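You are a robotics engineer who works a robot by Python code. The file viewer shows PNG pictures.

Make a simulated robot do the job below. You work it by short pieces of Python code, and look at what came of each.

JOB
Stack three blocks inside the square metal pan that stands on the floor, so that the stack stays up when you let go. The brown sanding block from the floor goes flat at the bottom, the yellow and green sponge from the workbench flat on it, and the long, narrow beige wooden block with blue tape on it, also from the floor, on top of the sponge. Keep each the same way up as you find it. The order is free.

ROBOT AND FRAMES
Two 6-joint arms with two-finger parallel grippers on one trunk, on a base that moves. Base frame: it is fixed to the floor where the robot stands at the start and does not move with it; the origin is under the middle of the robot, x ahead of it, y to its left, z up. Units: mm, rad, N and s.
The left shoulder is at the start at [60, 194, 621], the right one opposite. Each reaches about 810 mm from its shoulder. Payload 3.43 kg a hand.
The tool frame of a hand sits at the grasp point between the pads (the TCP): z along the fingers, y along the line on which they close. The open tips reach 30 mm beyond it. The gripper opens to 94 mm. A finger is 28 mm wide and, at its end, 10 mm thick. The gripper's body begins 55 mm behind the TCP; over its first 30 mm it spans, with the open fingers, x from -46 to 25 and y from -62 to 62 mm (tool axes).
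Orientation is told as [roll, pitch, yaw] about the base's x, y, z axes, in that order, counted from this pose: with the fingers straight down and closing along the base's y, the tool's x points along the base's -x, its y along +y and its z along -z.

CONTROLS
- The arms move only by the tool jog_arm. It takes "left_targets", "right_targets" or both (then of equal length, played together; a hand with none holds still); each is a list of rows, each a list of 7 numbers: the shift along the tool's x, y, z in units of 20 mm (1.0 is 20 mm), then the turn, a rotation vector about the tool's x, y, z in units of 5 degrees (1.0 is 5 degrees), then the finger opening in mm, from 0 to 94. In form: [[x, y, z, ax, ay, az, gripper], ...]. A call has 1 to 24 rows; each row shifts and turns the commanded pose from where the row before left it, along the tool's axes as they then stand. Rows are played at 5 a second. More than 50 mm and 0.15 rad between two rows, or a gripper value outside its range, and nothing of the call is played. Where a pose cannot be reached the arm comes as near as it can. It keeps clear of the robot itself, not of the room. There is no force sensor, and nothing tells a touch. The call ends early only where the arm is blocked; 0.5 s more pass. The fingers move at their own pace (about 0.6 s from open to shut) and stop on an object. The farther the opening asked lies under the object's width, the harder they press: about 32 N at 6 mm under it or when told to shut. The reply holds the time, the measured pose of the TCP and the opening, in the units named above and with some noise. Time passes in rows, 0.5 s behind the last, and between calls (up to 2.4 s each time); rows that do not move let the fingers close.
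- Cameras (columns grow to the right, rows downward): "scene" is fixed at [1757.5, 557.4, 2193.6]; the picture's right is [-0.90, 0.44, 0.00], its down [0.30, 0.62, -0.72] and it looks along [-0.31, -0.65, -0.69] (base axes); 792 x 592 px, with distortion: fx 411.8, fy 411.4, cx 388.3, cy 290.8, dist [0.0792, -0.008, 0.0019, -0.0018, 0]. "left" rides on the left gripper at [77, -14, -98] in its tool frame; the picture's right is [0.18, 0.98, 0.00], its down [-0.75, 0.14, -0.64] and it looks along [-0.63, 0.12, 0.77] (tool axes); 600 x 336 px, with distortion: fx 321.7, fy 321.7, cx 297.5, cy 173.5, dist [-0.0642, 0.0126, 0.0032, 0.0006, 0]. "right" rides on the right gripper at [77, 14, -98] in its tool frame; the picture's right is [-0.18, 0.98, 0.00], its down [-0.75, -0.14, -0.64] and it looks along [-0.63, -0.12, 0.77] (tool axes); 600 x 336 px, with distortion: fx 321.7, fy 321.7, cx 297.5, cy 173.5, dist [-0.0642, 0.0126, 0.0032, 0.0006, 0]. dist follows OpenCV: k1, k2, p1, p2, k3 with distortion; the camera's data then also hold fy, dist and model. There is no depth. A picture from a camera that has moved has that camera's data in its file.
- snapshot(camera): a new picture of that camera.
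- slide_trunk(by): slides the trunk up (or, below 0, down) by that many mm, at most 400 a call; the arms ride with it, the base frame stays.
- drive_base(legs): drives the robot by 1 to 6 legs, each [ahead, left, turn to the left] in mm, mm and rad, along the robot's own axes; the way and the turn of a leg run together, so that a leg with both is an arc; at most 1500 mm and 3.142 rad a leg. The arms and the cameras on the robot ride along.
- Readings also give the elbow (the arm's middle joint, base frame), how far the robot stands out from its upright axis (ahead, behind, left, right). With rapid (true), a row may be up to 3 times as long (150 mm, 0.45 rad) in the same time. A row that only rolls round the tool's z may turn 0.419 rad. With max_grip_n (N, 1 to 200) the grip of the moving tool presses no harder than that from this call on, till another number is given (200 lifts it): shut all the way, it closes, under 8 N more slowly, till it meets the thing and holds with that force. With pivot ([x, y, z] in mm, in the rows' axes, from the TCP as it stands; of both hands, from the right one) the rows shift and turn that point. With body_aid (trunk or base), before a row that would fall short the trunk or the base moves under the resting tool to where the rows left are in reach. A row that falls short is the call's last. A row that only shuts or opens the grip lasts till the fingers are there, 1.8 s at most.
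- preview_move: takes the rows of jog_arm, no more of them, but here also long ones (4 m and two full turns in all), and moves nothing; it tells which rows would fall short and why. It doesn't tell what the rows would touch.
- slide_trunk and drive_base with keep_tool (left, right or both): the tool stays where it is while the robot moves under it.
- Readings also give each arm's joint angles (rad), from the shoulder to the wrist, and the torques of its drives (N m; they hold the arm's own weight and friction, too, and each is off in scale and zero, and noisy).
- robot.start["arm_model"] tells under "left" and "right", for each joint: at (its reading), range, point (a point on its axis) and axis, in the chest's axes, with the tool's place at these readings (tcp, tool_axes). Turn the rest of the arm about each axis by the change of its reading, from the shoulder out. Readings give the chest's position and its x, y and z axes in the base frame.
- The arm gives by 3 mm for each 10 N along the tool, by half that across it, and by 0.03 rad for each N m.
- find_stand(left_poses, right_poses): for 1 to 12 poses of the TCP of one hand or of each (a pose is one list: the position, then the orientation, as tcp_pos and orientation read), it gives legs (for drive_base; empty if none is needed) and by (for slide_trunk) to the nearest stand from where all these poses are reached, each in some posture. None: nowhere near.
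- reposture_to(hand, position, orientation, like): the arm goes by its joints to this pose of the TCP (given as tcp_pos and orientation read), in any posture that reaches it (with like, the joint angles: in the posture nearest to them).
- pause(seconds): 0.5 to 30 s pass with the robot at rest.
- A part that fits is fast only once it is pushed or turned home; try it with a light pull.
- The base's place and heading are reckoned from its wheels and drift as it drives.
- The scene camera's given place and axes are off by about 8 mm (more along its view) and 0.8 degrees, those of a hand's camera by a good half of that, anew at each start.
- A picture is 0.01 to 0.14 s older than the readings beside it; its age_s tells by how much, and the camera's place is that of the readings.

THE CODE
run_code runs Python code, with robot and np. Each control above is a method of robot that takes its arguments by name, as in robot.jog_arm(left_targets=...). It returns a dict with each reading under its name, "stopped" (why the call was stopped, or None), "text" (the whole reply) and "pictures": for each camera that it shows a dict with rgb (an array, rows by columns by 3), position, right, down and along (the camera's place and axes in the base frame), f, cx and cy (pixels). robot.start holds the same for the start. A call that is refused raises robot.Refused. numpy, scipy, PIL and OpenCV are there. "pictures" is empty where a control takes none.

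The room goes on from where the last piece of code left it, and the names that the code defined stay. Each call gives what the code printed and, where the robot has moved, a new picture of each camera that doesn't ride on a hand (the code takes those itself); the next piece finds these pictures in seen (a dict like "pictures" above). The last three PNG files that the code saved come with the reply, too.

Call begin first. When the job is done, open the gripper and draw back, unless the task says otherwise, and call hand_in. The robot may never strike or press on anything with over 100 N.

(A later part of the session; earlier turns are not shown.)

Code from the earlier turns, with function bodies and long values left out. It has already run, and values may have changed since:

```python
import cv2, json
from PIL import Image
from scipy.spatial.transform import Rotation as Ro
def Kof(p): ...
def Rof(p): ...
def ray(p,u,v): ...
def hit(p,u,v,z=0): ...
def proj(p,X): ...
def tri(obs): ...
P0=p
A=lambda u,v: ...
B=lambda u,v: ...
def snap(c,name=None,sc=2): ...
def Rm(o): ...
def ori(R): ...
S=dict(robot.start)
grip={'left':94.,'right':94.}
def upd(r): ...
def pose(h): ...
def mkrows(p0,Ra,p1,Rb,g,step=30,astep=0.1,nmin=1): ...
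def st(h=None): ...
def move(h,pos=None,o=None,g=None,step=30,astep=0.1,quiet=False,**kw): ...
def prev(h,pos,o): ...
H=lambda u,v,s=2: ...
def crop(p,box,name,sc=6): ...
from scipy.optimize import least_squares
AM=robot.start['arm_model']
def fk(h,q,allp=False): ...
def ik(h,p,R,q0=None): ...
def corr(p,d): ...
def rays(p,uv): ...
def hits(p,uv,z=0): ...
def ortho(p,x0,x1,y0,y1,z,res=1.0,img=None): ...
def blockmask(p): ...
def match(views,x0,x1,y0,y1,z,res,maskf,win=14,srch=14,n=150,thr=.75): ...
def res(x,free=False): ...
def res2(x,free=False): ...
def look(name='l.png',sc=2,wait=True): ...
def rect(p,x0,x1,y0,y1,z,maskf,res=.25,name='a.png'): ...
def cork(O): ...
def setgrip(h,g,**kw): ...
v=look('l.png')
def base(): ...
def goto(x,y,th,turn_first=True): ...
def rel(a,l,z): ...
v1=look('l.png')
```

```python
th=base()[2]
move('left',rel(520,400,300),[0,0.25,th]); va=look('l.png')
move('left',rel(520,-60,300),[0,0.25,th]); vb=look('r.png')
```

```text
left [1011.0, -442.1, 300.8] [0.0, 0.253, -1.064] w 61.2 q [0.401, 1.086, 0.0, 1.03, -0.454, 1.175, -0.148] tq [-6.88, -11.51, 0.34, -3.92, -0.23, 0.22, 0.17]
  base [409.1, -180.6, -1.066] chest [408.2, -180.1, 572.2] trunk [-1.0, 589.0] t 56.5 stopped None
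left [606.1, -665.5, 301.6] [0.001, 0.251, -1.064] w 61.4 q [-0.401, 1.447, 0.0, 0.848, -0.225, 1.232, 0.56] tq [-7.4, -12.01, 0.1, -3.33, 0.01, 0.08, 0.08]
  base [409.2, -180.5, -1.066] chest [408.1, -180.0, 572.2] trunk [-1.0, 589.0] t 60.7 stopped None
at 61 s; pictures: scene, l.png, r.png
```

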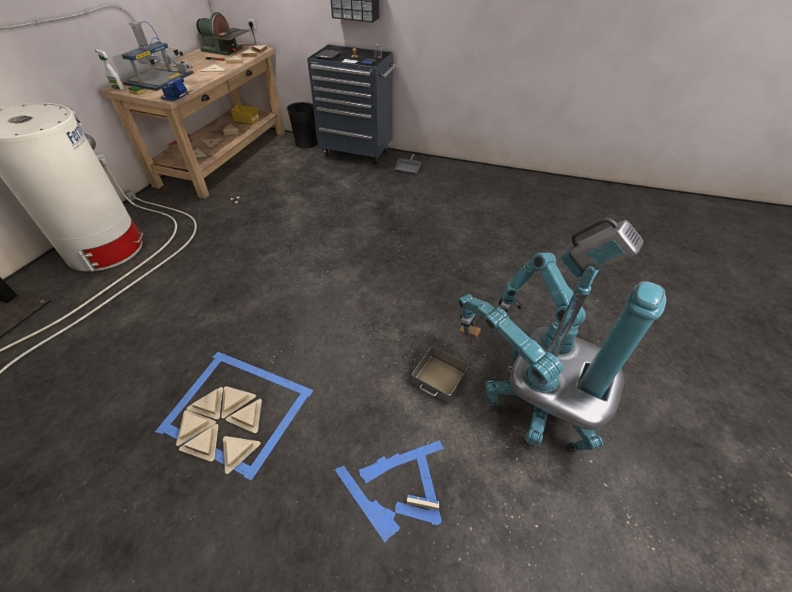

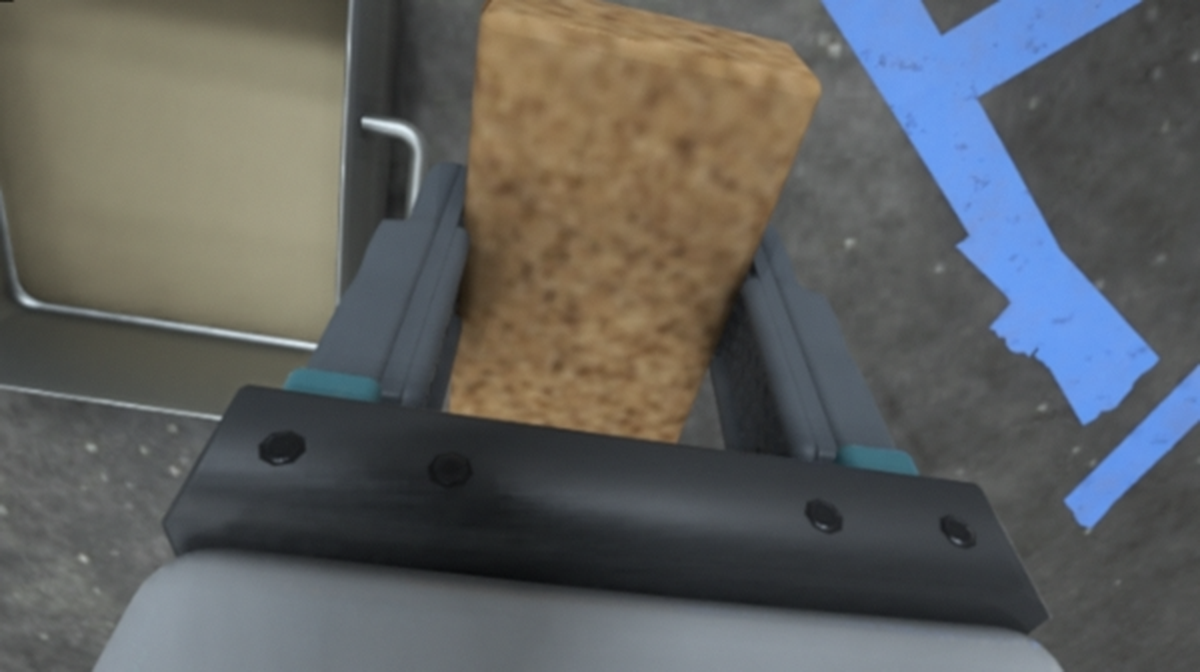

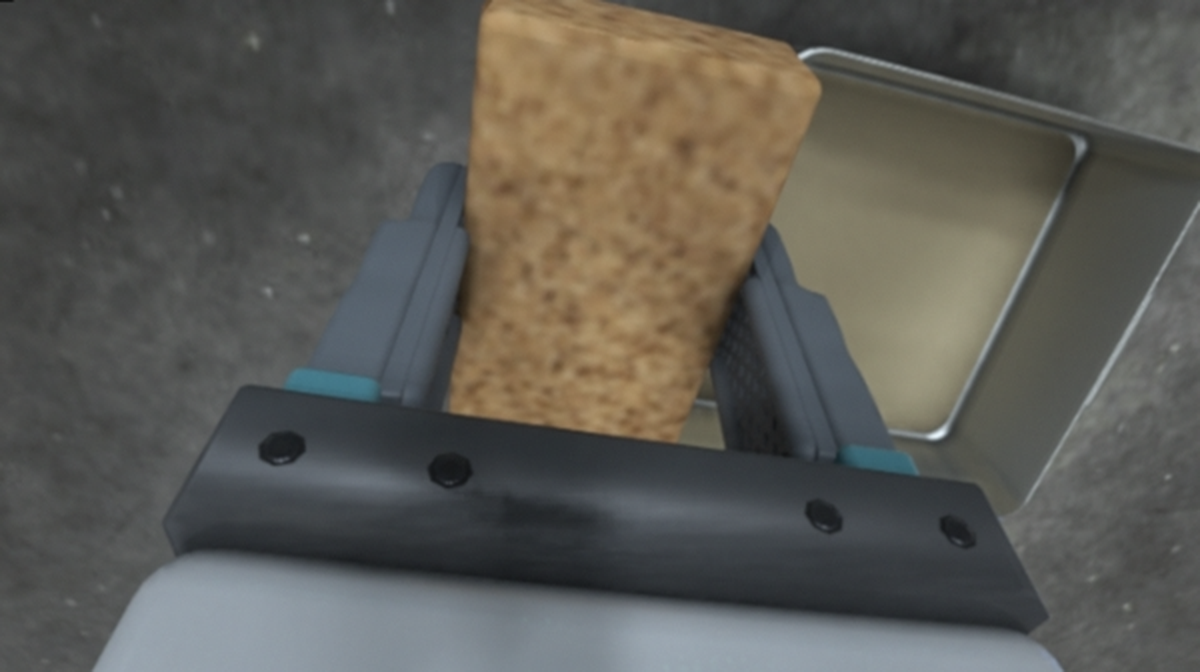

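```python
obs=[(v1,'near','rim',[(370,64),(470,81),(805,151),(840,158)]),(v1,'right','rim',[(331,110),(335,200),(339,295)]),(v1,'left','rim',[(858,203),(820,285)]),(v1,'right','bot',[(394,100),(391,200)]),
(va,'left','rim',[(352,10),(344,180),(339,300)]),(va,'far','rim',[(0,386),(110,402),(220,418)]),(va,'right','bot',[(0,195),(12,275)]),(va,'far','bot',[(50,307),(180,326),(315,346)]),
(vb,'near','rim',[(850,57),(1000,96),(1190,150)]),(vb,'left','rim',[(1198,205),(1140,315),(1030,498)]),(vb,'near','bot',[(860,76),(1060,130)]),(vb,'left','bot',[(1072,170),(955,420)]),(vb,'far','bot',[(900,434),(700,402)])]
def fpan(x):
    cx,cy,yw,a,b,h,a2,b2,z2=x;out=[];c,s=np.cos(yw),np.sin(yw)
    for v,side,lev,pts in obs:
        P=hits(v,[H(*q) for q in pts],h if lev=='rim' else z2)[:,:2]-[cx,cy];f=P@[c,s];l=P@[-s,c]
        A_,B_=(a,b) if lev=='rim' else (a2,b2)
        out.append({'near':f+A_/2,'far':f-A_/2,'left':l-B_/2,'right':l+B_/2}[side])
    return np.concatenate(out)
r=least_squares(fpan,[839,-602,-1.035,250,250,90,240,240,3]);print(r.x,r.fun);PAN=r.x.copy()
b=base();d=PAN[:2]-b[:2];print('rel',d@[np.cos(b[2]),np.sin(b[2])],d@[-np.sin(b[2]),np.cos(b[2])])
crop(seen['scene'],(400,320,600,470),'a.png',6)
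for q in [(495,405),(533,445)]: print(hit(P0,*q,0)+[20,44,0])
```

```text
[ 827.792 -607.979   -1.071  254.769  258.915   98.724  246.821  248.456    3.879] [-0.358 -0.964  0.061 -0.234 -0.086 -0.435 -1.381 -2.177 -0.376  0.359 -1.012 -0.089 -0.101 -0.481 -0.551 -0.189  0.221  2.264  0.291 -0.9   -0.958
 -0.867 -0.438 -0.019  1.433 -0.738  2.024  0.037 -0.778  1.296 -0.77   2.672  3.019  0.224]
rel 576.5652709116664 159.77700748738326
[ 640.914 -296.998    0.   ]
[602.06  -13.291   0.   ]
at 61 s; pictures: a.png
```

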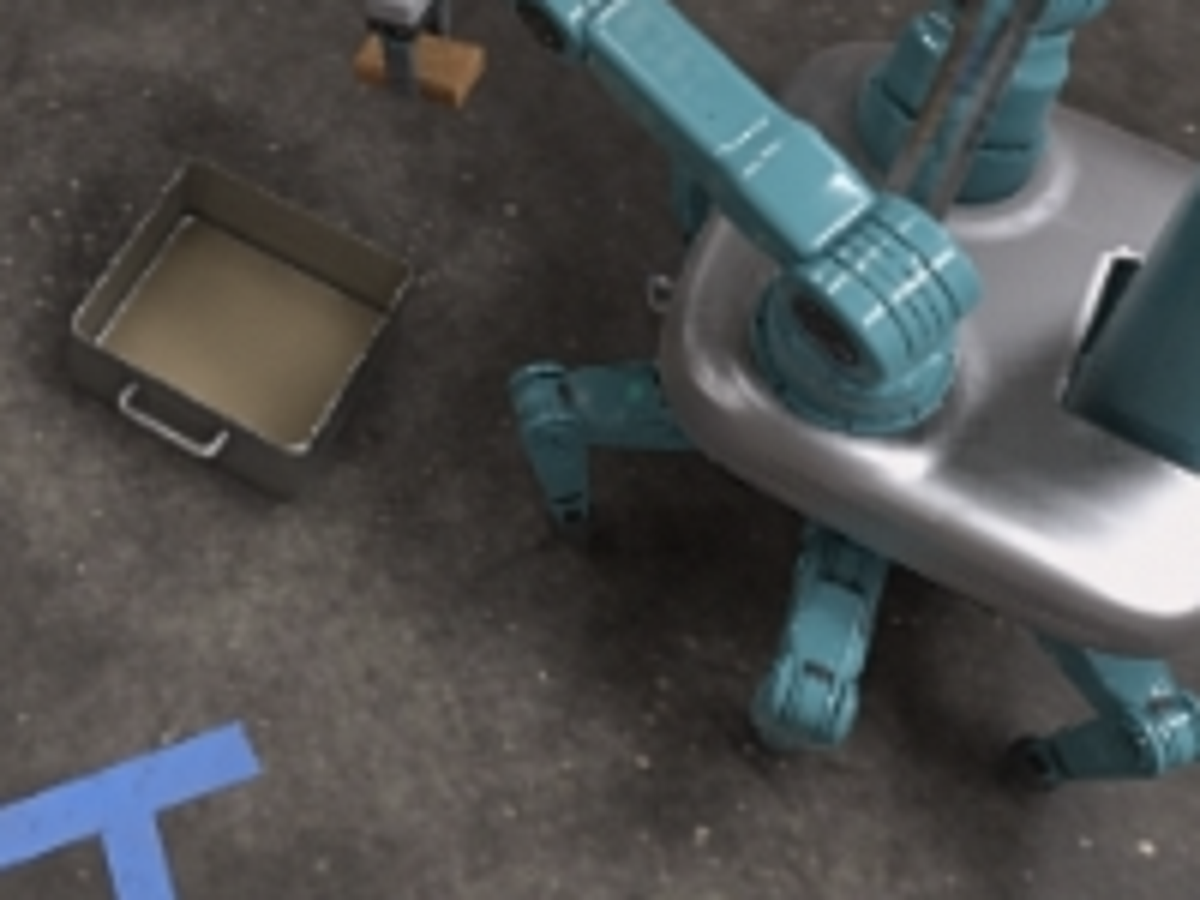

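```python
move('left',rel(460,160,230),[0,0,th])
upd(robot.drive_base(legs=[[100,0,0]]));st('left')
YW=-1.07
move('left',[828,-608,170],[0,0,YW])
v=look('l.png')
def drawpan(v,PAN,name,sc=2):
    cx,cy,yw,a,b,h,a2,b2,z2=PAN;im=cv2.resize(v['rgb'],None,fx=sc,fy=sc,interpolation=cv2.INTER_CUBIC);Rz=Ro.from_euler('z',yw).as_matrix()
    for A_,B_,z,col in((a,b,h,(255,0,0)),(a2,b2,z2,(0,255,0))):
        t=np.linspace(-.5,.5,21);P=np.vstack([np.c_[t*A_,0*t+s*B_/2,0*t] for s in(-1,1)]+[np.c_[0*t+s*A_/2,t*B_,0*t] for s in(-1,1)])@Rz.T+[cx,cy,z]
        c=(P-v['position'])@Rof(v);P=P[(c[:,2]>0)&(np.hypot(c[:,0],c[:,1])<1.4*c[:,2])]
        for u in proj(v,P): cv2.circle(im,tuple(int(k) for k in (u+.5)*sc),2,col,-1)
    Image.fromarray(im).save(name)
drawpan(v,PAN,'l.png')
```

```text
left [773.1, -506.7, 228.1] [0.001, 0.0, -1.07] w 61.3 q [0.04, 1.073, 0.0, 1.81, -0.99, 0.424, 0.897] tq [-6.69, -9.22, -0.37, -1.03, -0.25, -0.23, 0.19]
  base [409.1, -180.6, -1.066] chest [408.1, -180.1, 572.2] trunk [-1.0, 589.0] t 63.5 stopped None
left [822.0, -593.2, 227.7] [0.0, -0.001, -1.067] w 61.3 q [0.037, 1.075, 0.0, 1.81, -0.988, 0.424, 0.899] tq [-6.15, -9.14, 0.38, -1.08, -0.14, -0.15, 0.13]
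  base [453.9, -267.8, -1.06] chest [455.7, -268.5, 571.4] trunk [-1.0, 589.0] t 66.1 stopped None
left [826.9, -607.9, 169.2] [-0.001, -0.001, -1.067] w 61.3 q [0.08, 1.255, 0.0, 1.63, -1.019, 0.414, 0.888] tq [-7.11, -9.84, 0.68, -0.72, -0.22, -0.2, 0.18]
  base [453.8, -267.7, -1.058] chest [455.6, -268.3, 571.5] trunk [-1.0, 589.0] t 66.9 stopped None
at 67 s; pictures: scene, l.png
```

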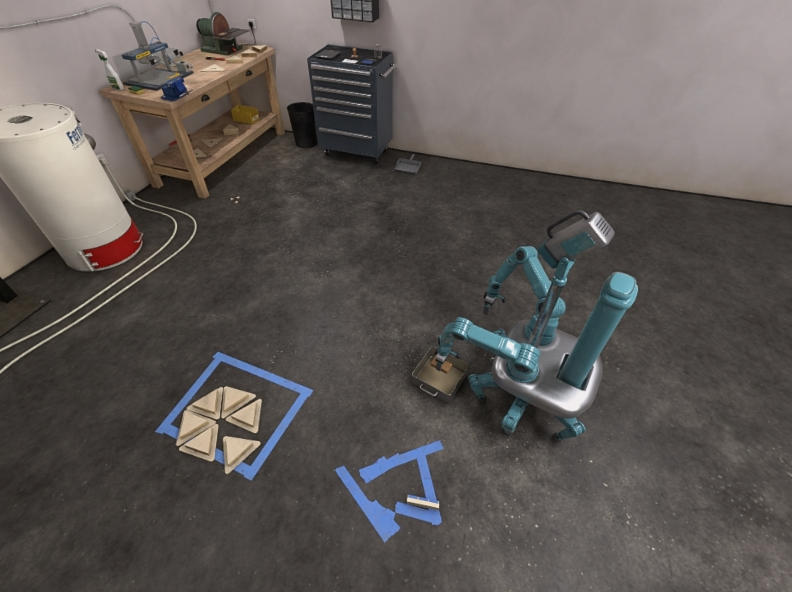

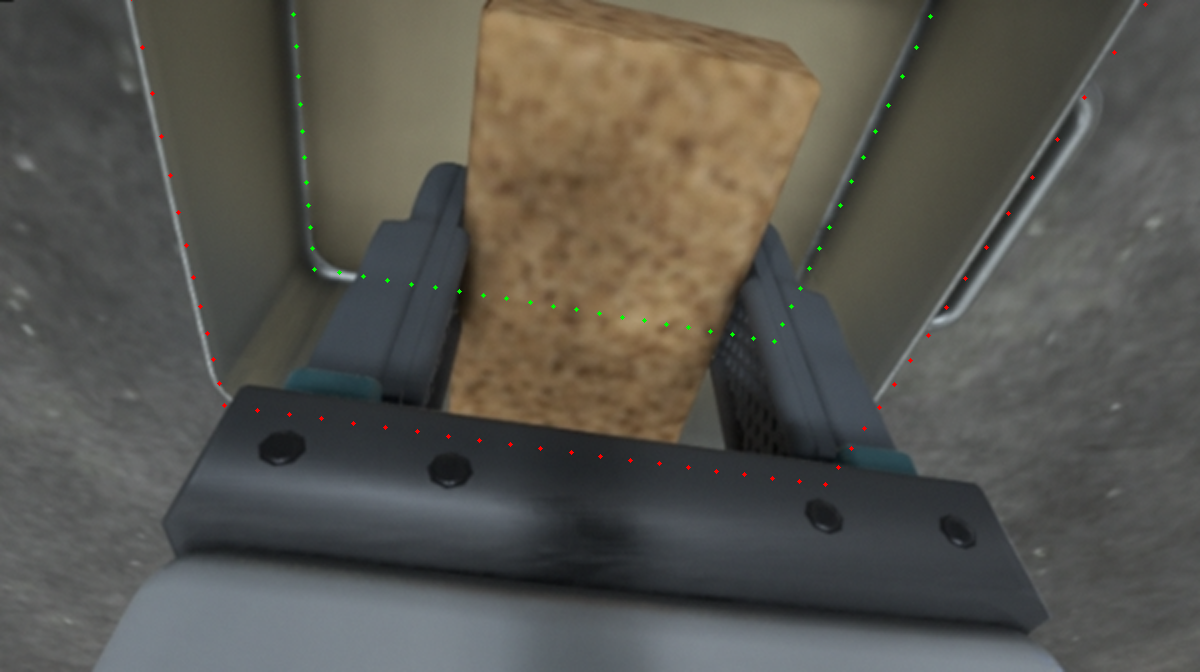

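```python
move('left',[828,-608,60],[0,0,YW],step=15)
move('left',[828,-608,44],[0,0,YW],step=6)
va=look('r.png')
def nudge(h,d,n=1):
    _,R=pose(h);t=R.T@np.array(d,float)/20/n
    r=upd(robot.jog_arm(**{h+'_targets':[[*map(float,t),0,0,0,float(grip[h])]]*n}));st(h);return r
while S['left_tcp_pos'][2]>38.3:
    nudge('left',[0,0,-min(2,S['left_tcp_pos'][2]-37.5)])
    if S['stopped'] or S['time_s']>80:break
vb=look('l.png')
```

```text
left [828.7, -608.3, 60.6] [0.0, 0.002, -1.075] w 61.3 q [0.168, 1.576, 0.0, 1.306, -1.065, 0.398, 0.838] tq [-6.64, -9.05, 0.27, -0.97, -0.12, -0.12, 0.09]
  base [453.9, -267.7, -1.06] chest [455.7, -268.4, 571.5] trunk [-1.0, 589.0] t 69.5 stopped None
left [827.5, -607.6, 43.8] [0.0, 0.001, -1.068] w 61.3 q [0.182, 1.63, 0.0, 1.239, -1.049, 0.4, 0.815] tq [-7.61, -9.51, -0.13, -0.53, -0.08, -0.07, 0.18]
  base [453.9, -267.8, -1.06] chest [455.7, -268.5, 571.5] trunk [-1.0, 589.0] t 70.5 stopped None
left [828.2, -606.8, 43.5] [0.0, 0.001, -1.068] w 61.3 q [0.183, 1.634, 0.0, 1.237, -1.051, 0.4, 0.815] tq [-6.75, -9.74, 0.66, -0.45, -0.16, -0.12, 0.18]
  base [453.9, -267.7, -1.06] chest [455.7, -268.4, 571.4] trunk [-1.0, 589.0] t 71.6 stopped None
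left [827.7, -607.7, 40.6] [0.0, 0.001, -1.068] w 61.3 q [0.185, 1.639, 0.0, 1.23, -1.047, 0.401, 0.81] tq [-7.08, -8.92, 0.11, -1.0, -0.08, -0.08, 0.06]
  base [453.9, -267.7, -1.06] chest [455.6, -268.4, 571.5] trunk [-1.0, 589.0] t 72.2 stopped None
left [827.8, -609.0, 39.9] [0.0, 0.0, -1.068] w 61.3 q [0.185, 1.646, 0.0, 1.22, -1.042, 0.401, 0.805] tq [-5.91, -8.93, -0.11, -0.86, -0.14, 0.0, 0.14]
  base [453.9, -267.7, -1.06] chest [455.6, -268.4, 571.5] trunk [-1.0, 589.0] t 72.6 stopped None
left [827.7, -608.9, 39.7] [-0.004, 0.0, -1.066] w 61.3 q [0.187, 1.648, 0.0, 1.218, -1.037, 0.398, 0.796] tq [-5.85, -7.22, 0.2, -0.74, -0.14, -0.33, 0.11]
  base [453.9, -267.7, -1.06] chest [455.5, -268.3, 571.6] trunk [-1.0, 589.0] t 73.2 stopped None
left [827.8, -608.9, 39.6] [-0.006, 0.0, -1.066] w 61.3 q [0.188, 1.648, 0.0, 1.215, -1.03, 0.398, 0.789] tq [-3.7, -7.16, 0.02, -1.21, -0.54, -0.07, 0.18]
  base [453.8, -267.7, -1.06] chest [455.3, -268.1, 571.7] trunk [-1.0, 589.0] t 73.6 stopped None
left [828.0, -609.0, 39.5] [-0.005, 0.001, -1.066] w 61.3 q [0.187, 1.649, 0.0, 1.213, -1.028, 0.4, 0.789] tq [-3.61, -6.23, 0.23, -2.04, -0.69, -0.19, 0.22]
  base [453.9, -267.7, -1.06] chest [455.2, -268.0, 571.7] trunk [-1.0, 589.0] t 74.0 stopped None
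left [827.7, -608.6, 39.2] [-0.003, 0.003, -1.066] w 61.4 q [0.187, 1.653, 0.0, 1.208, -1.026, 0.403, 0.785] tq [-2.6, -5.71, 0.09, -2.08, -0.78, -0.39, 0.19]
  base [453.9, -267.7, -1.06] chest [454.7, -268.5, 572.2] trunk [-1.0, 589.0] t 74.4 stopped None
left [827.8, -608.7, 39.1] [0.001, 0.002, -1.063] w 61.3 q [0.187, 1.653, 0.0, 1.206, -1.025, 0.405, 0.784] tq [-1.63, -5.29, 0.38, -2.33, -0.69, -0.79, 0.08]
  base [453.9, -267.7, -1.06] chest [454.6, -268.4, 572.1] trunk [-1.0, 589.0] t 74.7 stopped None
left [828.1, -608.9, 39.0] [0.001, 0.002, -1.063] w 61.3 q [0.187, 1.655, 0.0, 1.204, -1.023, 0.405, 0.782] tq [-1.77, -3.59, 0.27, -2.23, -0.81, -0.88, 0.13]
  base [453.9, -267.7, -1.06] chest [454.6, -268.4, 572.1] trunk [-1.0, 589.0] t 75.1 stopped None
left [827.8, -608.6, 38.5] [0.001, 0.002, -1.063] w 61.3 q [0.187, 1.655, 0.0, 1.201, -1.021, 0.405, 0.78] tq [-1.12, -3.31, 0.22, -2.0, -0.73, -1.09, 0.11]
  base [453.9, -267.7, -1.06] chest [454.4, -268.3, 572.1] trunk [-1.0, 589.0] t 75.6 stopped None
left [827.9, -608.8, 38.5] [0.001, 0.0, -1.063] w 61.3 q [0.187, 1.656, 0.0, 1.199, -1.019, 0.407, 0.777] tq [-0.8, -2.55, 0.45, -2.5, -0.83, -1.18, 0.09]
  base [453.9, -267.7, -1.06] chest [454.4, -268.2, 572.1] trunk [-1.0, 589.0] t 75.9 stopped None
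left [828.1, -608.9, 38.4] [0.001, 0.0, -1.063] w 61.3 q [0.187, 1.656, 0.0, 1.199, -1.019, 0.407, 0.777] tq [-0.94, -1.64, -0.08, -1.92, -0.79, -1.14, 0.14]
  base [453.9, -267.7, -1.06] chest [454.4, -268.3, 572.1] trunk [-1.0, 589.0] t 76.2 stopped None
left [829.4, -610.0, 38.6] [0.001, 0.0, -1.063] w 61.3 q [0.187, 1.656, 0.0, 1.197, -1.016, 0.407, 0.775] tq [-0.85, -1.07, 0.4, -1.51, -0.68, -1.32, 0.1]
  base [453.9, -267.7, -1.06] chest [454.3, -268.2, 572.1] trunk [-1.0, 589.0] t 76.7 stopped None
left [829.6, -610.1, 38.6] [0.001, 0.0, -1.063] w 61.3 q [0.187, 1.658, 0.0, 1.194, -1.014, 0.408, 0.771] tq [-0.21, -0.35, 0.1, -1.73, -0.76, -1.38, 0.13]
  base [453.9, -267.7, -1.06] chest [454.2, -268.1, 572.2] trunk [-1.0, 589.0] t 77.0 stopped None
left [829.4, -610.4, 38.7] [0.001, 0.0, -1.067] w 61.3 q [0.185, 1.649, 0.0, 1.204, -1.021, 0.407, 0.78] tq [-6.06, -9.38, 0.5, -0.92, -0.29, -0.3, 0.18]
  base [453.8, -267.7, -1.06] chest [456.5, -268.0, 571.3] trunk [-1.0, 589.0] t 77.7 stopped stopped in row 1 (left hand): the arm was blocked; the commanded pose is now the measured one
at 78 s; pictures: scene, r.png, l.png
```

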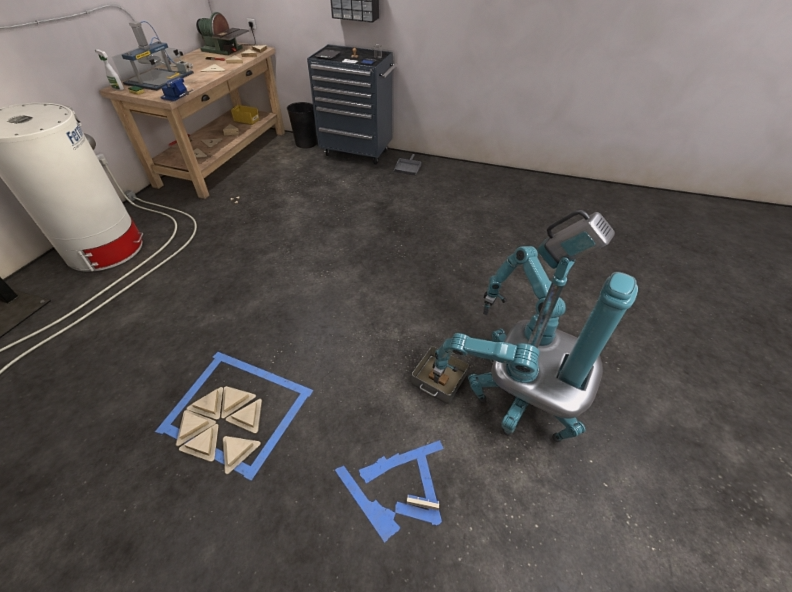

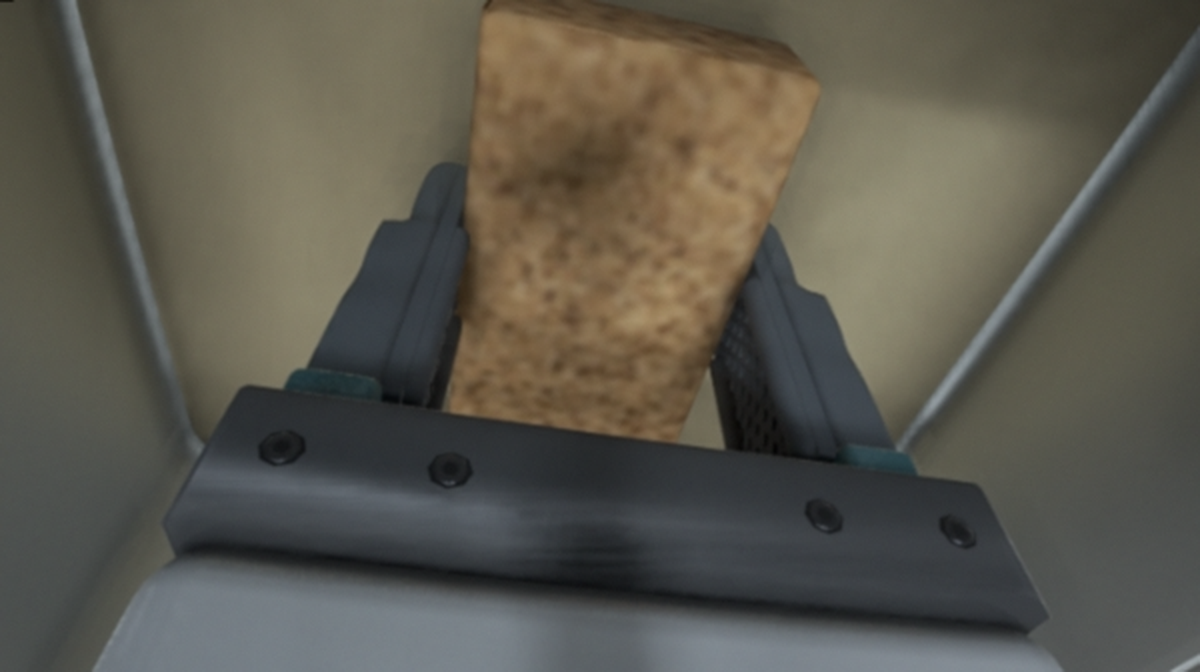

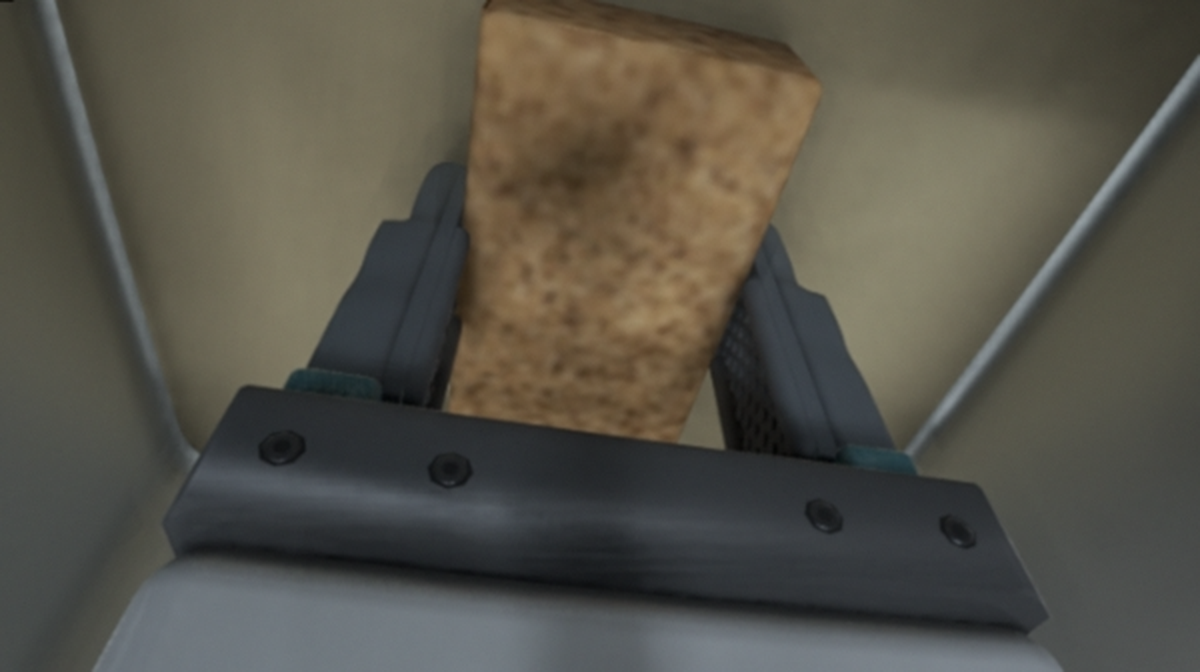

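```python
setgrip('left',90)
nudge('left',[0,0,60],5)
v1=look('r.png')
move('left',rel(410,160,190),[0,0,YW],g=94)
v2=look('l.png')
print(rect(v1,740,920,-700,-520,33,cork,name='b.png'));
```

```text
left [828.8, -609.4, 36.6] [0.001, 0.0, -1.067] w 90.0 q [0.185, 1.656, 0.0, 1.197, -1.023, 0.407, 0.782] tq [-6.68, -9.66, -0.13, -0.68, -0.13, -0.11, 0.13]
  base [453.9, -267.7, -1.06] chest [456.7, -269.7, 572.3] trunk [-1.0, 589.0] t 79.2 stopped None
left [828.2, -610.4, 98.4] [0.001, 0.0, -1.067] w 90.0 q [0.138, 1.466, 0.0, 1.428, -1.07, 0.398, 0.883] tq [-6.94, -9.93, 0.13, -1.15, -0.07, -0.01, 0.05]
  base [453.9, -267.7, -1.06] chest [456.7, -269.8, 572.3] trunk [-1.0, 589.0] t 80.7 stopped None
left [795.8, -545.1, 188.4] [0.001, -0.002, -1.067] w 93.8 q [0.087, 1.14, 0.0, 1.965, -1.562, 0.347, 1.463] tq [-6.27, -8.17, -0.09, 0.02, -0.13, -0.13, 0.08]
  base [453.9, -267.8, -1.06] chest [456.7, -269.8, 572.3] trunk [-1.0, 589.0] t 82.5 stopped None
(array([ 824.124, -613.98 ], dtype=float32), np.float32(-1.0751444), np.float32(109.10185), np.float32(62.00228))
at 83 s; pictures: scene, r.png, l.png, b.png
```

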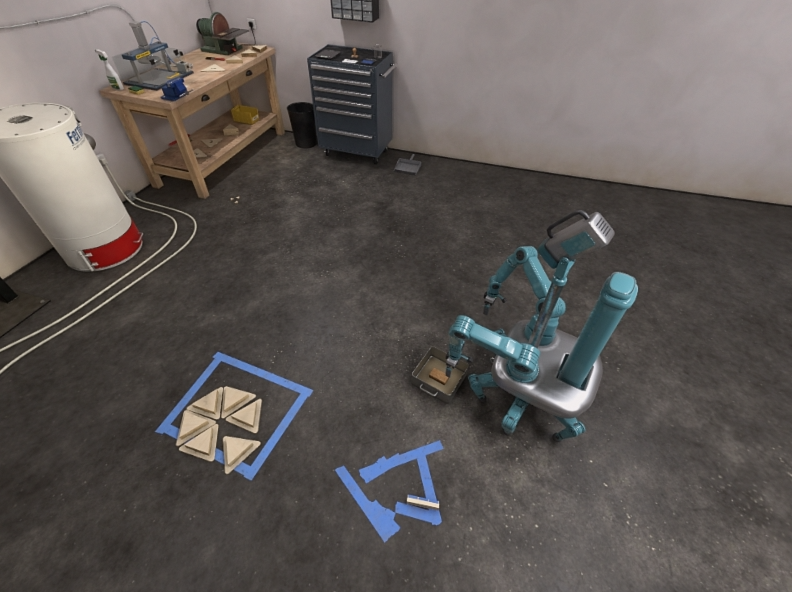

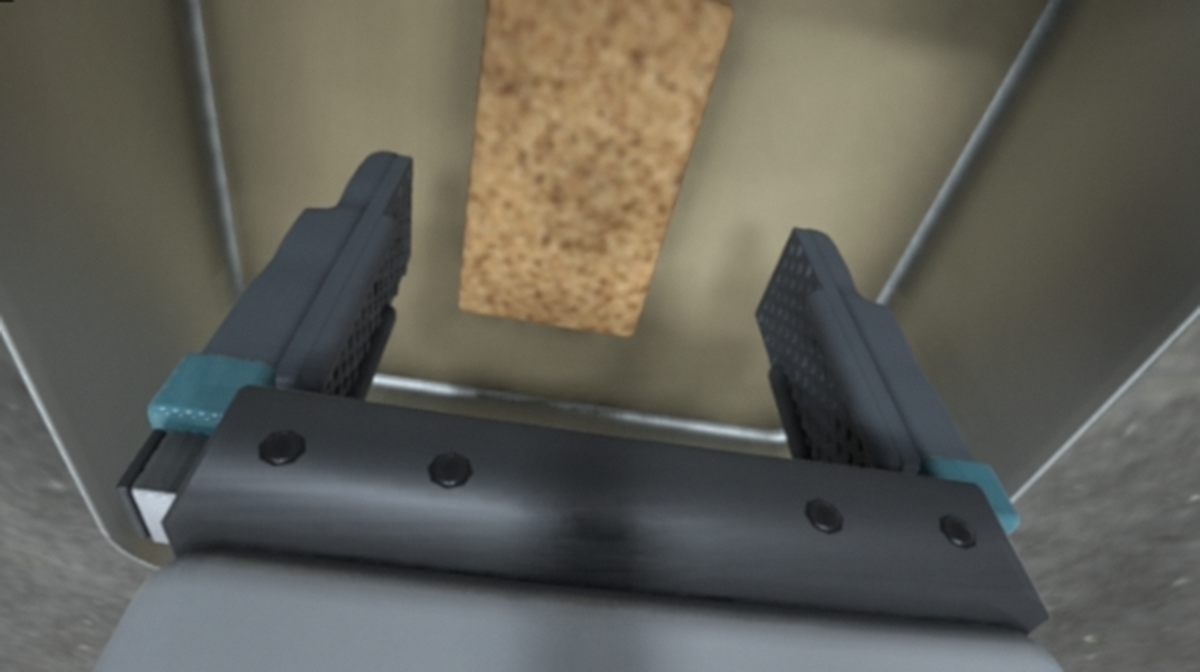

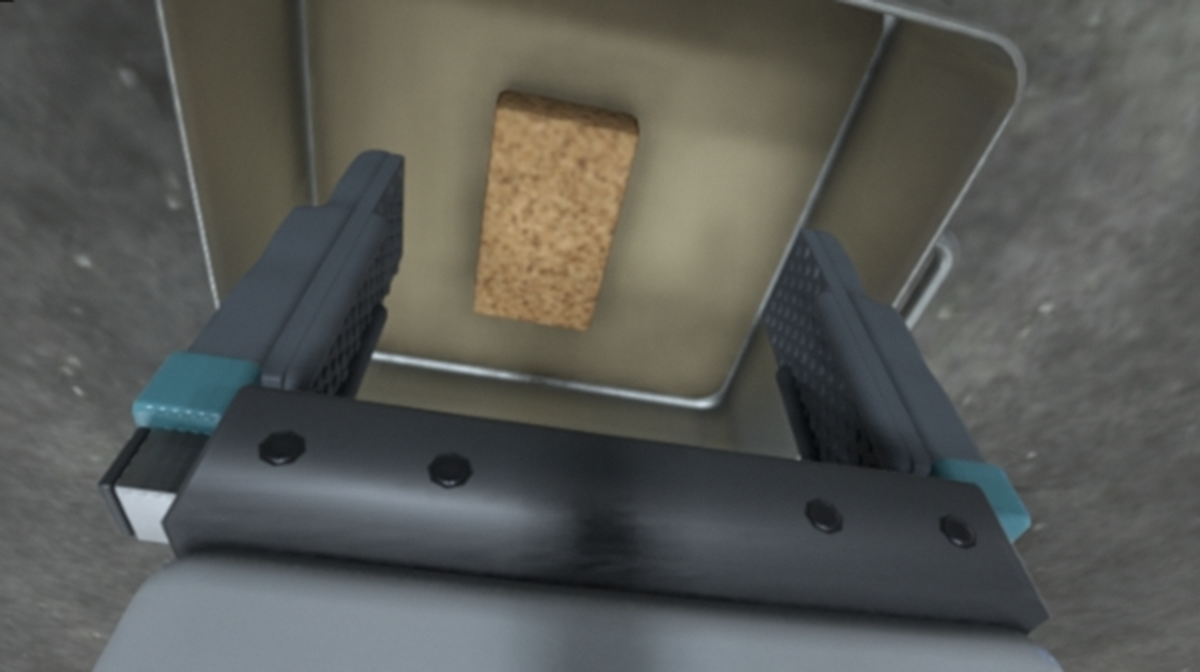

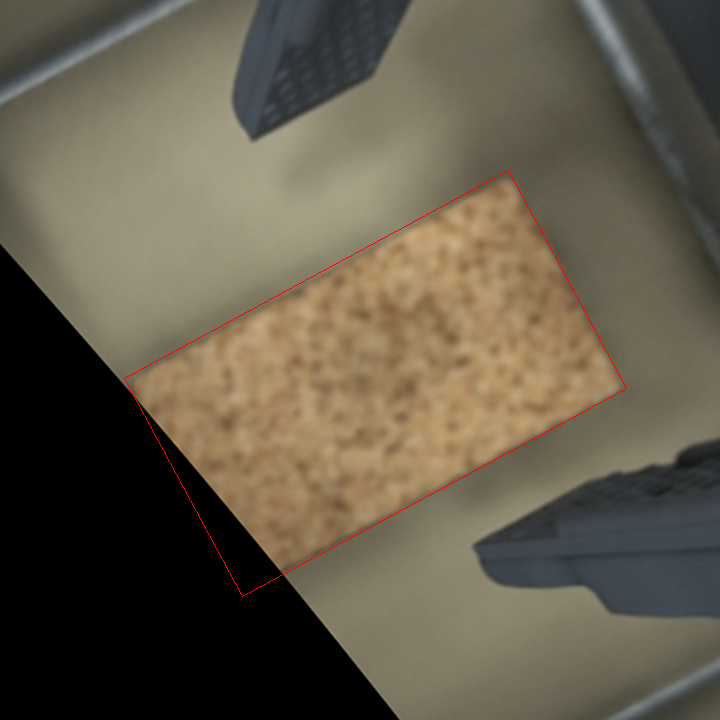

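```python
vpan=v2
print(rect(v2,740,920,-700,-520,33,cork,name='b.png'));
O=ortho(P0,-800,3600,-5000,600,0,4.0)
O=np.clip(O*1.5,0,255).astype(np.uint8)
for x in range(-500,3600,500):
    r_=int((3600-x)/4);cv2.line(O,(0,r_),(O.shape[1],r_),(255,255,0),1);cv2.putText(O,'x%d'%x,(2,r_-2),0,.5,(255,255,0))
for y in range(-5000,600,500):
    c_=int((600-y)/4);cv2.line(O,(c_,0),(c_,O.shape[0]),(255,255,0),1);cv2.putText(O,'y%d'%y,(c_+2,12),0,.5,(255,255,0))
Image.fromarray(O).save('a.png')
crop(P0,(0,60,280,320),'b.png',4)
```

```text
(array([ 823.533, -615.049], dtype=float32), np.float32(-1.0821191), np.float32(110.655304), np.float32(62.92449))
at 83 s; pictures: a.png, b.png
```

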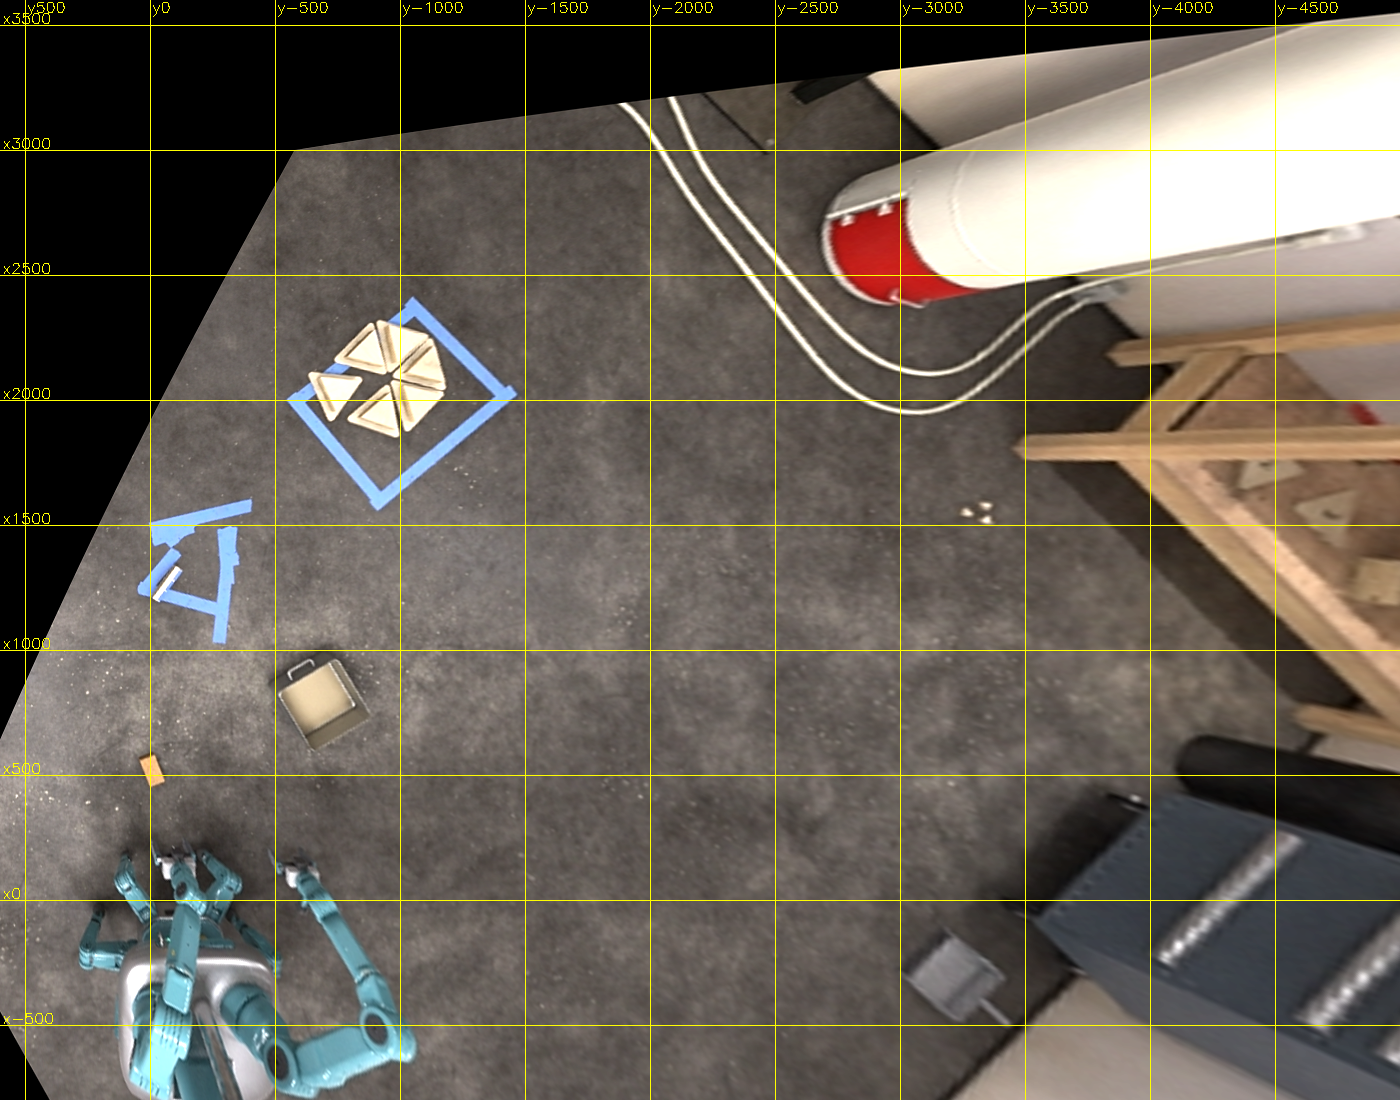

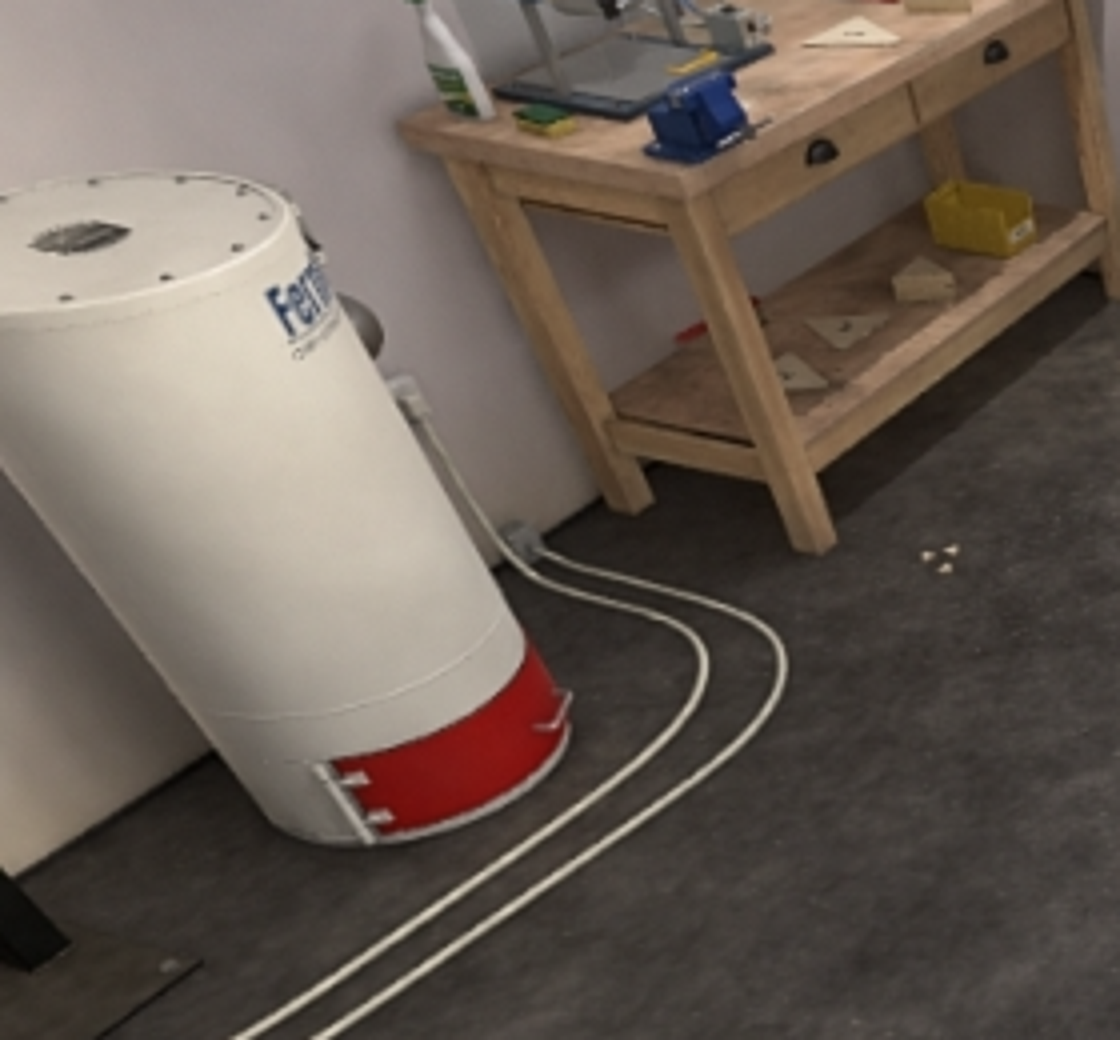

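```python
for dz in (-226,-170,-120):
  for ang in (-0.3,0,0.4,0.8,1.2):
    q=np.array(AM['left']['at']);best=None
    for d in range(450,760,10):
        q2,e=ik('left',np.array([60+d*np.cos(ang),194+d*np.sin(ang),dz]),Rm([0,0,ang]),q)
        if e>1:break
        q=q2;best=d
    print(dz,ang,best,q)
for pos in ([300,-300,-50],[330,-250,0],[250,-380,0],[350,-200,50],[100,-450,-100]):
    q,e=ik('right',np.array(pos,float),Rm([0,0,0]));print(pos,q,round(e,1),fk('right',q,True)[2][3])
```

```text
-226 -0.3 600 [-0.272  1.493  0.     0.452 -0.349  1.31   0.082]
-226 0 600 [ 0.011  1.39   0.     0.455 -0.363  1.309  0.086]
-226 0.4 600 [ 0.389  1.254  0.     0.46  -0.335  1.305  0.08 ]
-226 0.8 600 [ 0.777  1.139  0.     0.464 -0.257  1.297  0.062]
-226 1.2 600 [ 1.183  1.062  0.     0.466 -0.135  1.291  0.033]
-170 -0.3 600 [-0.303  1.415  0.     0.431 -0.338  1.413  0.076]
-170 0 600 [-0.021  1.312  0.     0.435 -0.355  1.412  0.08 ]
-170 0.4 600 [ 0.359  1.175  0.     0.44  -0.331  1.408  0.076]
-170 0.8 600 [ 0.753  1.058  0.     0.444 -0.257  1.401  0.06 ]
-170 1.2 600 [ 1.17   0.978  0.     0.447 -0.136  1.394  0.032]
-120 -0.3 590 [-0.33   1.276  0.     0.557 -0.334  1.434  0.097]
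-120 0 590 [-0.05   1.174  0.     0.559 -0.353  1.435  0.103]
-120 0.4 590 [ 0.33   1.038  0.     0.562 -0.334  1.432  0.098]
-120 0.8 590 [ 0.73   0.919  0.     0.565 -0.261  1.424  0.078]
-120 1.2 590 [ 1.157  0.838  0.     0.567 -0.14   1.416  0.042]
[300, -300, -50] [ 0.189 -0.119  0.     2.324 -0.438  0.916  0.077] 0.0 [  57.019 -303.762  301.277]
[330, -250, 0] [-0.067 -0.082  0.     2.17  -0.392  1.11   0.253] 0.0 [  68.641 -303.72   301.184]
[250, -380, 0] [ 0.501 -0.301  0.     2.202 -0.346  1.092 -0.363] 0.0 [   6.539 -274.805  305.637]
[350, -200, 50] [-0.276 -0.02   0.     1.992 -0.351  1.286  0.396] 0.0 [  87.585 -296.518  302.57 ]
[100, -450, -100] [ 1.377 -0.245  0.     2.421 -0.113  0.625 -1.297] 0.0 [  51.632 -263.201  312.944]
at 83 s; pictures: none, as the robot has not moved
```

```python
th=base()[2]
move('left',rel(400,200,330),[0,0,th])
upd(robot.drive_base(legs=[[-200,-150,0]]));st('left')
th=base()[2];cz=S['chest position'][2]
move('right',rel(300,-260,cz-40),[0,0,th])
move('left',rel(330,230,cz-40),[0,0,th])
upd(robot.slide_trunk(by=300));st()
goto(130,-400,-1.57)
goto(150,-1250,-1.57)
```

```text
left [824.4, -521.9, 329.9] [-0.005, 0.003, -1.058] w 93.8 q [0.047, 0.679, 0.0, 2.169, -0.915, 0.44, 0.819] tq [-6.11, -6.8, 0.11, -1.86, -0.07, -0.06, 0.07]
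  base [453.9, -267.8, -1.06] chest [456.7, -269.8, 572.3] trunk [-1.0, 589.0] t 84.5 stopped None
left [589.3, -421.0, 329.3] [-0.003, 0.005, -1.059] w 93.8 q [0.049, 0.681, 0.0, 2.169, -0.918, 0.44, 0.822] tq [-5.48, -7.17, 0.34, -1.59, -0.11, -0.13, 0.08]
  base [223.9, -168.5, -1.059] chest [222.4, -167.8, 571.6] trunk [-1.0, 589.0] t 88.3 stopped None
right [146.2, -557.2, 532.5] [0.0, -0.001, -1.062] w 93.9 q [0.005, -0.117, 0.0, 2.344, -0.433, 0.958, 0.253] tq [-2.87, -4.68, 0.73, -4.69, 0.2, -0.12, -0.13]
  base [223.8, -168.6, -1.059] chest [222.4, -168.0, 571.6] trunk [-1.0, 589.0] t 91.0 stopped None
left [584.7, -343.8, 531.2] [-0.005, -0.001, -1.061] w 93.8 q [-0.073, -0.01, 0.0, 2.269, -0.426, 0.953, 0.337] tq [-2.7, -3.14, -0.01, -3.98, -0.19, -0.09, 0.16]
  base [223.8, -168.6, -1.059] chest [222.3, -168.0, 571.6] trunk [-1.0, 589.0] t 93.1 stopped None
left [585.6, -343.5, 828.5] [-0.005, 0.0, -1.059] w 93.8 q [-0.07, -0.007, 0.0, 2.272, -0.428, 0.949, 0.337] tq [-2.65, -3.15, 0.0, -3.97, -0.15, -0.02, 0.1]
right [145.2, -557.7, 831.1] [0.0, 0.002, -1.063] w 93.9 q [0.009, -0.113, 0.0, 2.344, -0.433, 0.955, 0.251] tq [-3.14, -4.97, 0.59, -5.18, 0.16, -0.02, -0.13]
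  base [223.8, -168.6, -1.059] chest [222.0, -168.5, 871.9] trunk [-301.0, 289.0] t 97.3 stopped None
left [358.2, -726.2, 830.2] [-0.005, 0.0, -1.57] w 93.8 q [-0.072, -0.01, 0.0, 2.271, -0.426, 0.953, 0.337] tq [-3.42, -2.77, 0.24, -3.71, -0.14, -0.15, 0.09]
  base [126.6, -396.1, -1.573] chest [126.8, -395.3, 871.8] trunk [-301.0, 289.0] t 104.6 stopped None
left [374.1, -1598.7, 829.7] [-0.006, 0.001, -1.58] w 93.8 q [-0.072, -0.01, 0.0, 2.269, -0.426, 0.953, 0.335] tq [-2.97, -2.85, 0.14, -3.13, -0.14, -0.08, 0.11]
  base [143.1, -1261.4, -1.584] chest [144.5, -1264.9, 871.4] trunk [-301.0, 289.0] t 116.6 stopped None
at 117 s; pictures: scene
```

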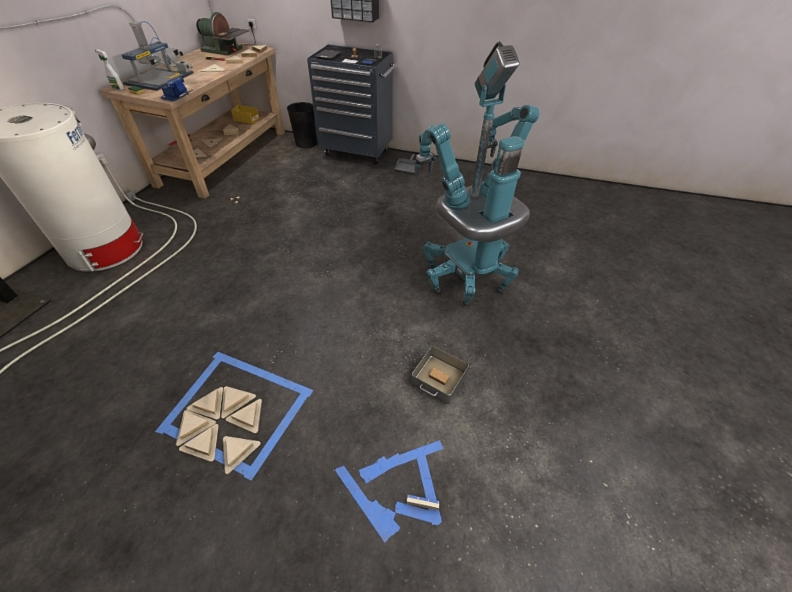

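```python
goto(1500,-2550,-0.77)
upd(robot.slide_trunk(by=280));st()
goto(base()[0],base()[1],-1.2)
th=base()[2];cz=S['chest position'][2]
move('left',rel(450,200,cz+30),[0,0,th])
w1=look('l.png')
```

```text
left [1965.4, -2565.7, 831.1] [-0.006, 0.0, -0.732] w 93.8 q [-0.072, -0.009, 0.0, 2.269, -0.428, 0.953, 0.335] tq [-3.1, -2.69, -0.12, -3.36, -0.12, -0.14, 0.13]
  base [1565.5, -2516.5, -0.733] chest [1564.5, -2517.2, 871.2] trunk [-301.0, 289.0] t 146.0 stopped None
left [1967.0, -2566.1, 1109.3] [-0.006, 0.0, -0.732] w 93.8 q [-0.073, -0.012, 0.0, 2.267, -0.424, 0.958, 0.335] tq [-3.23, -3.62, 0.11, -3.56, -0.03, 0.0, 0.04]
right [1616.5, -2910.5, 1111.5] [0.0, 0.001, -0.732] w 93.9 q [0.005, -0.12, 0.0, 2.342, -0.429, 0.963, 0.251] tq [-2.95, -4.83, 0.74, -4.87, 0.1, -0.04, -0.12]
  base [1565.4, -2516.4, -0.733] chest [1563.1, -2518.3, 1151.1] trunk [-581.0, 9.0] t 150.1 stopped None
left [1899.0, -2744.7, 1109.8] [-0.004, 0.001, -1.207] w 93.8 q [-0.073, -0.01, 0.0, 2.265, -0.424, 0.958, 0.335] tq [-2.7, -2.86, 0.02, -3.82, -0.16, -0.1, 0.16]
  base [1564.2, -2515.2, -1.212] chest [1564.0, -2517.3, 1149.8] trunk [-579.0, 11.0] t 154.2 stopped None
left [1907.7, -2863.3, 1181.4] [0.003, -0.001, -1.215] w 93.8 q [-0.195, 0.276, 0.0, 1.686, -0.361, 1.271, 0.314] tq [-4.36, -5.85, -0.11, -3.68, -0.27, -0.21, 0.14]
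  base [1564.2, -2515.2, -1.212] chest [1564.3, -2517.0, 1149.8] trunk [-579.0, 11.0] t 155.7 stopped None
at 156 s; pictures: scene, l.png
```

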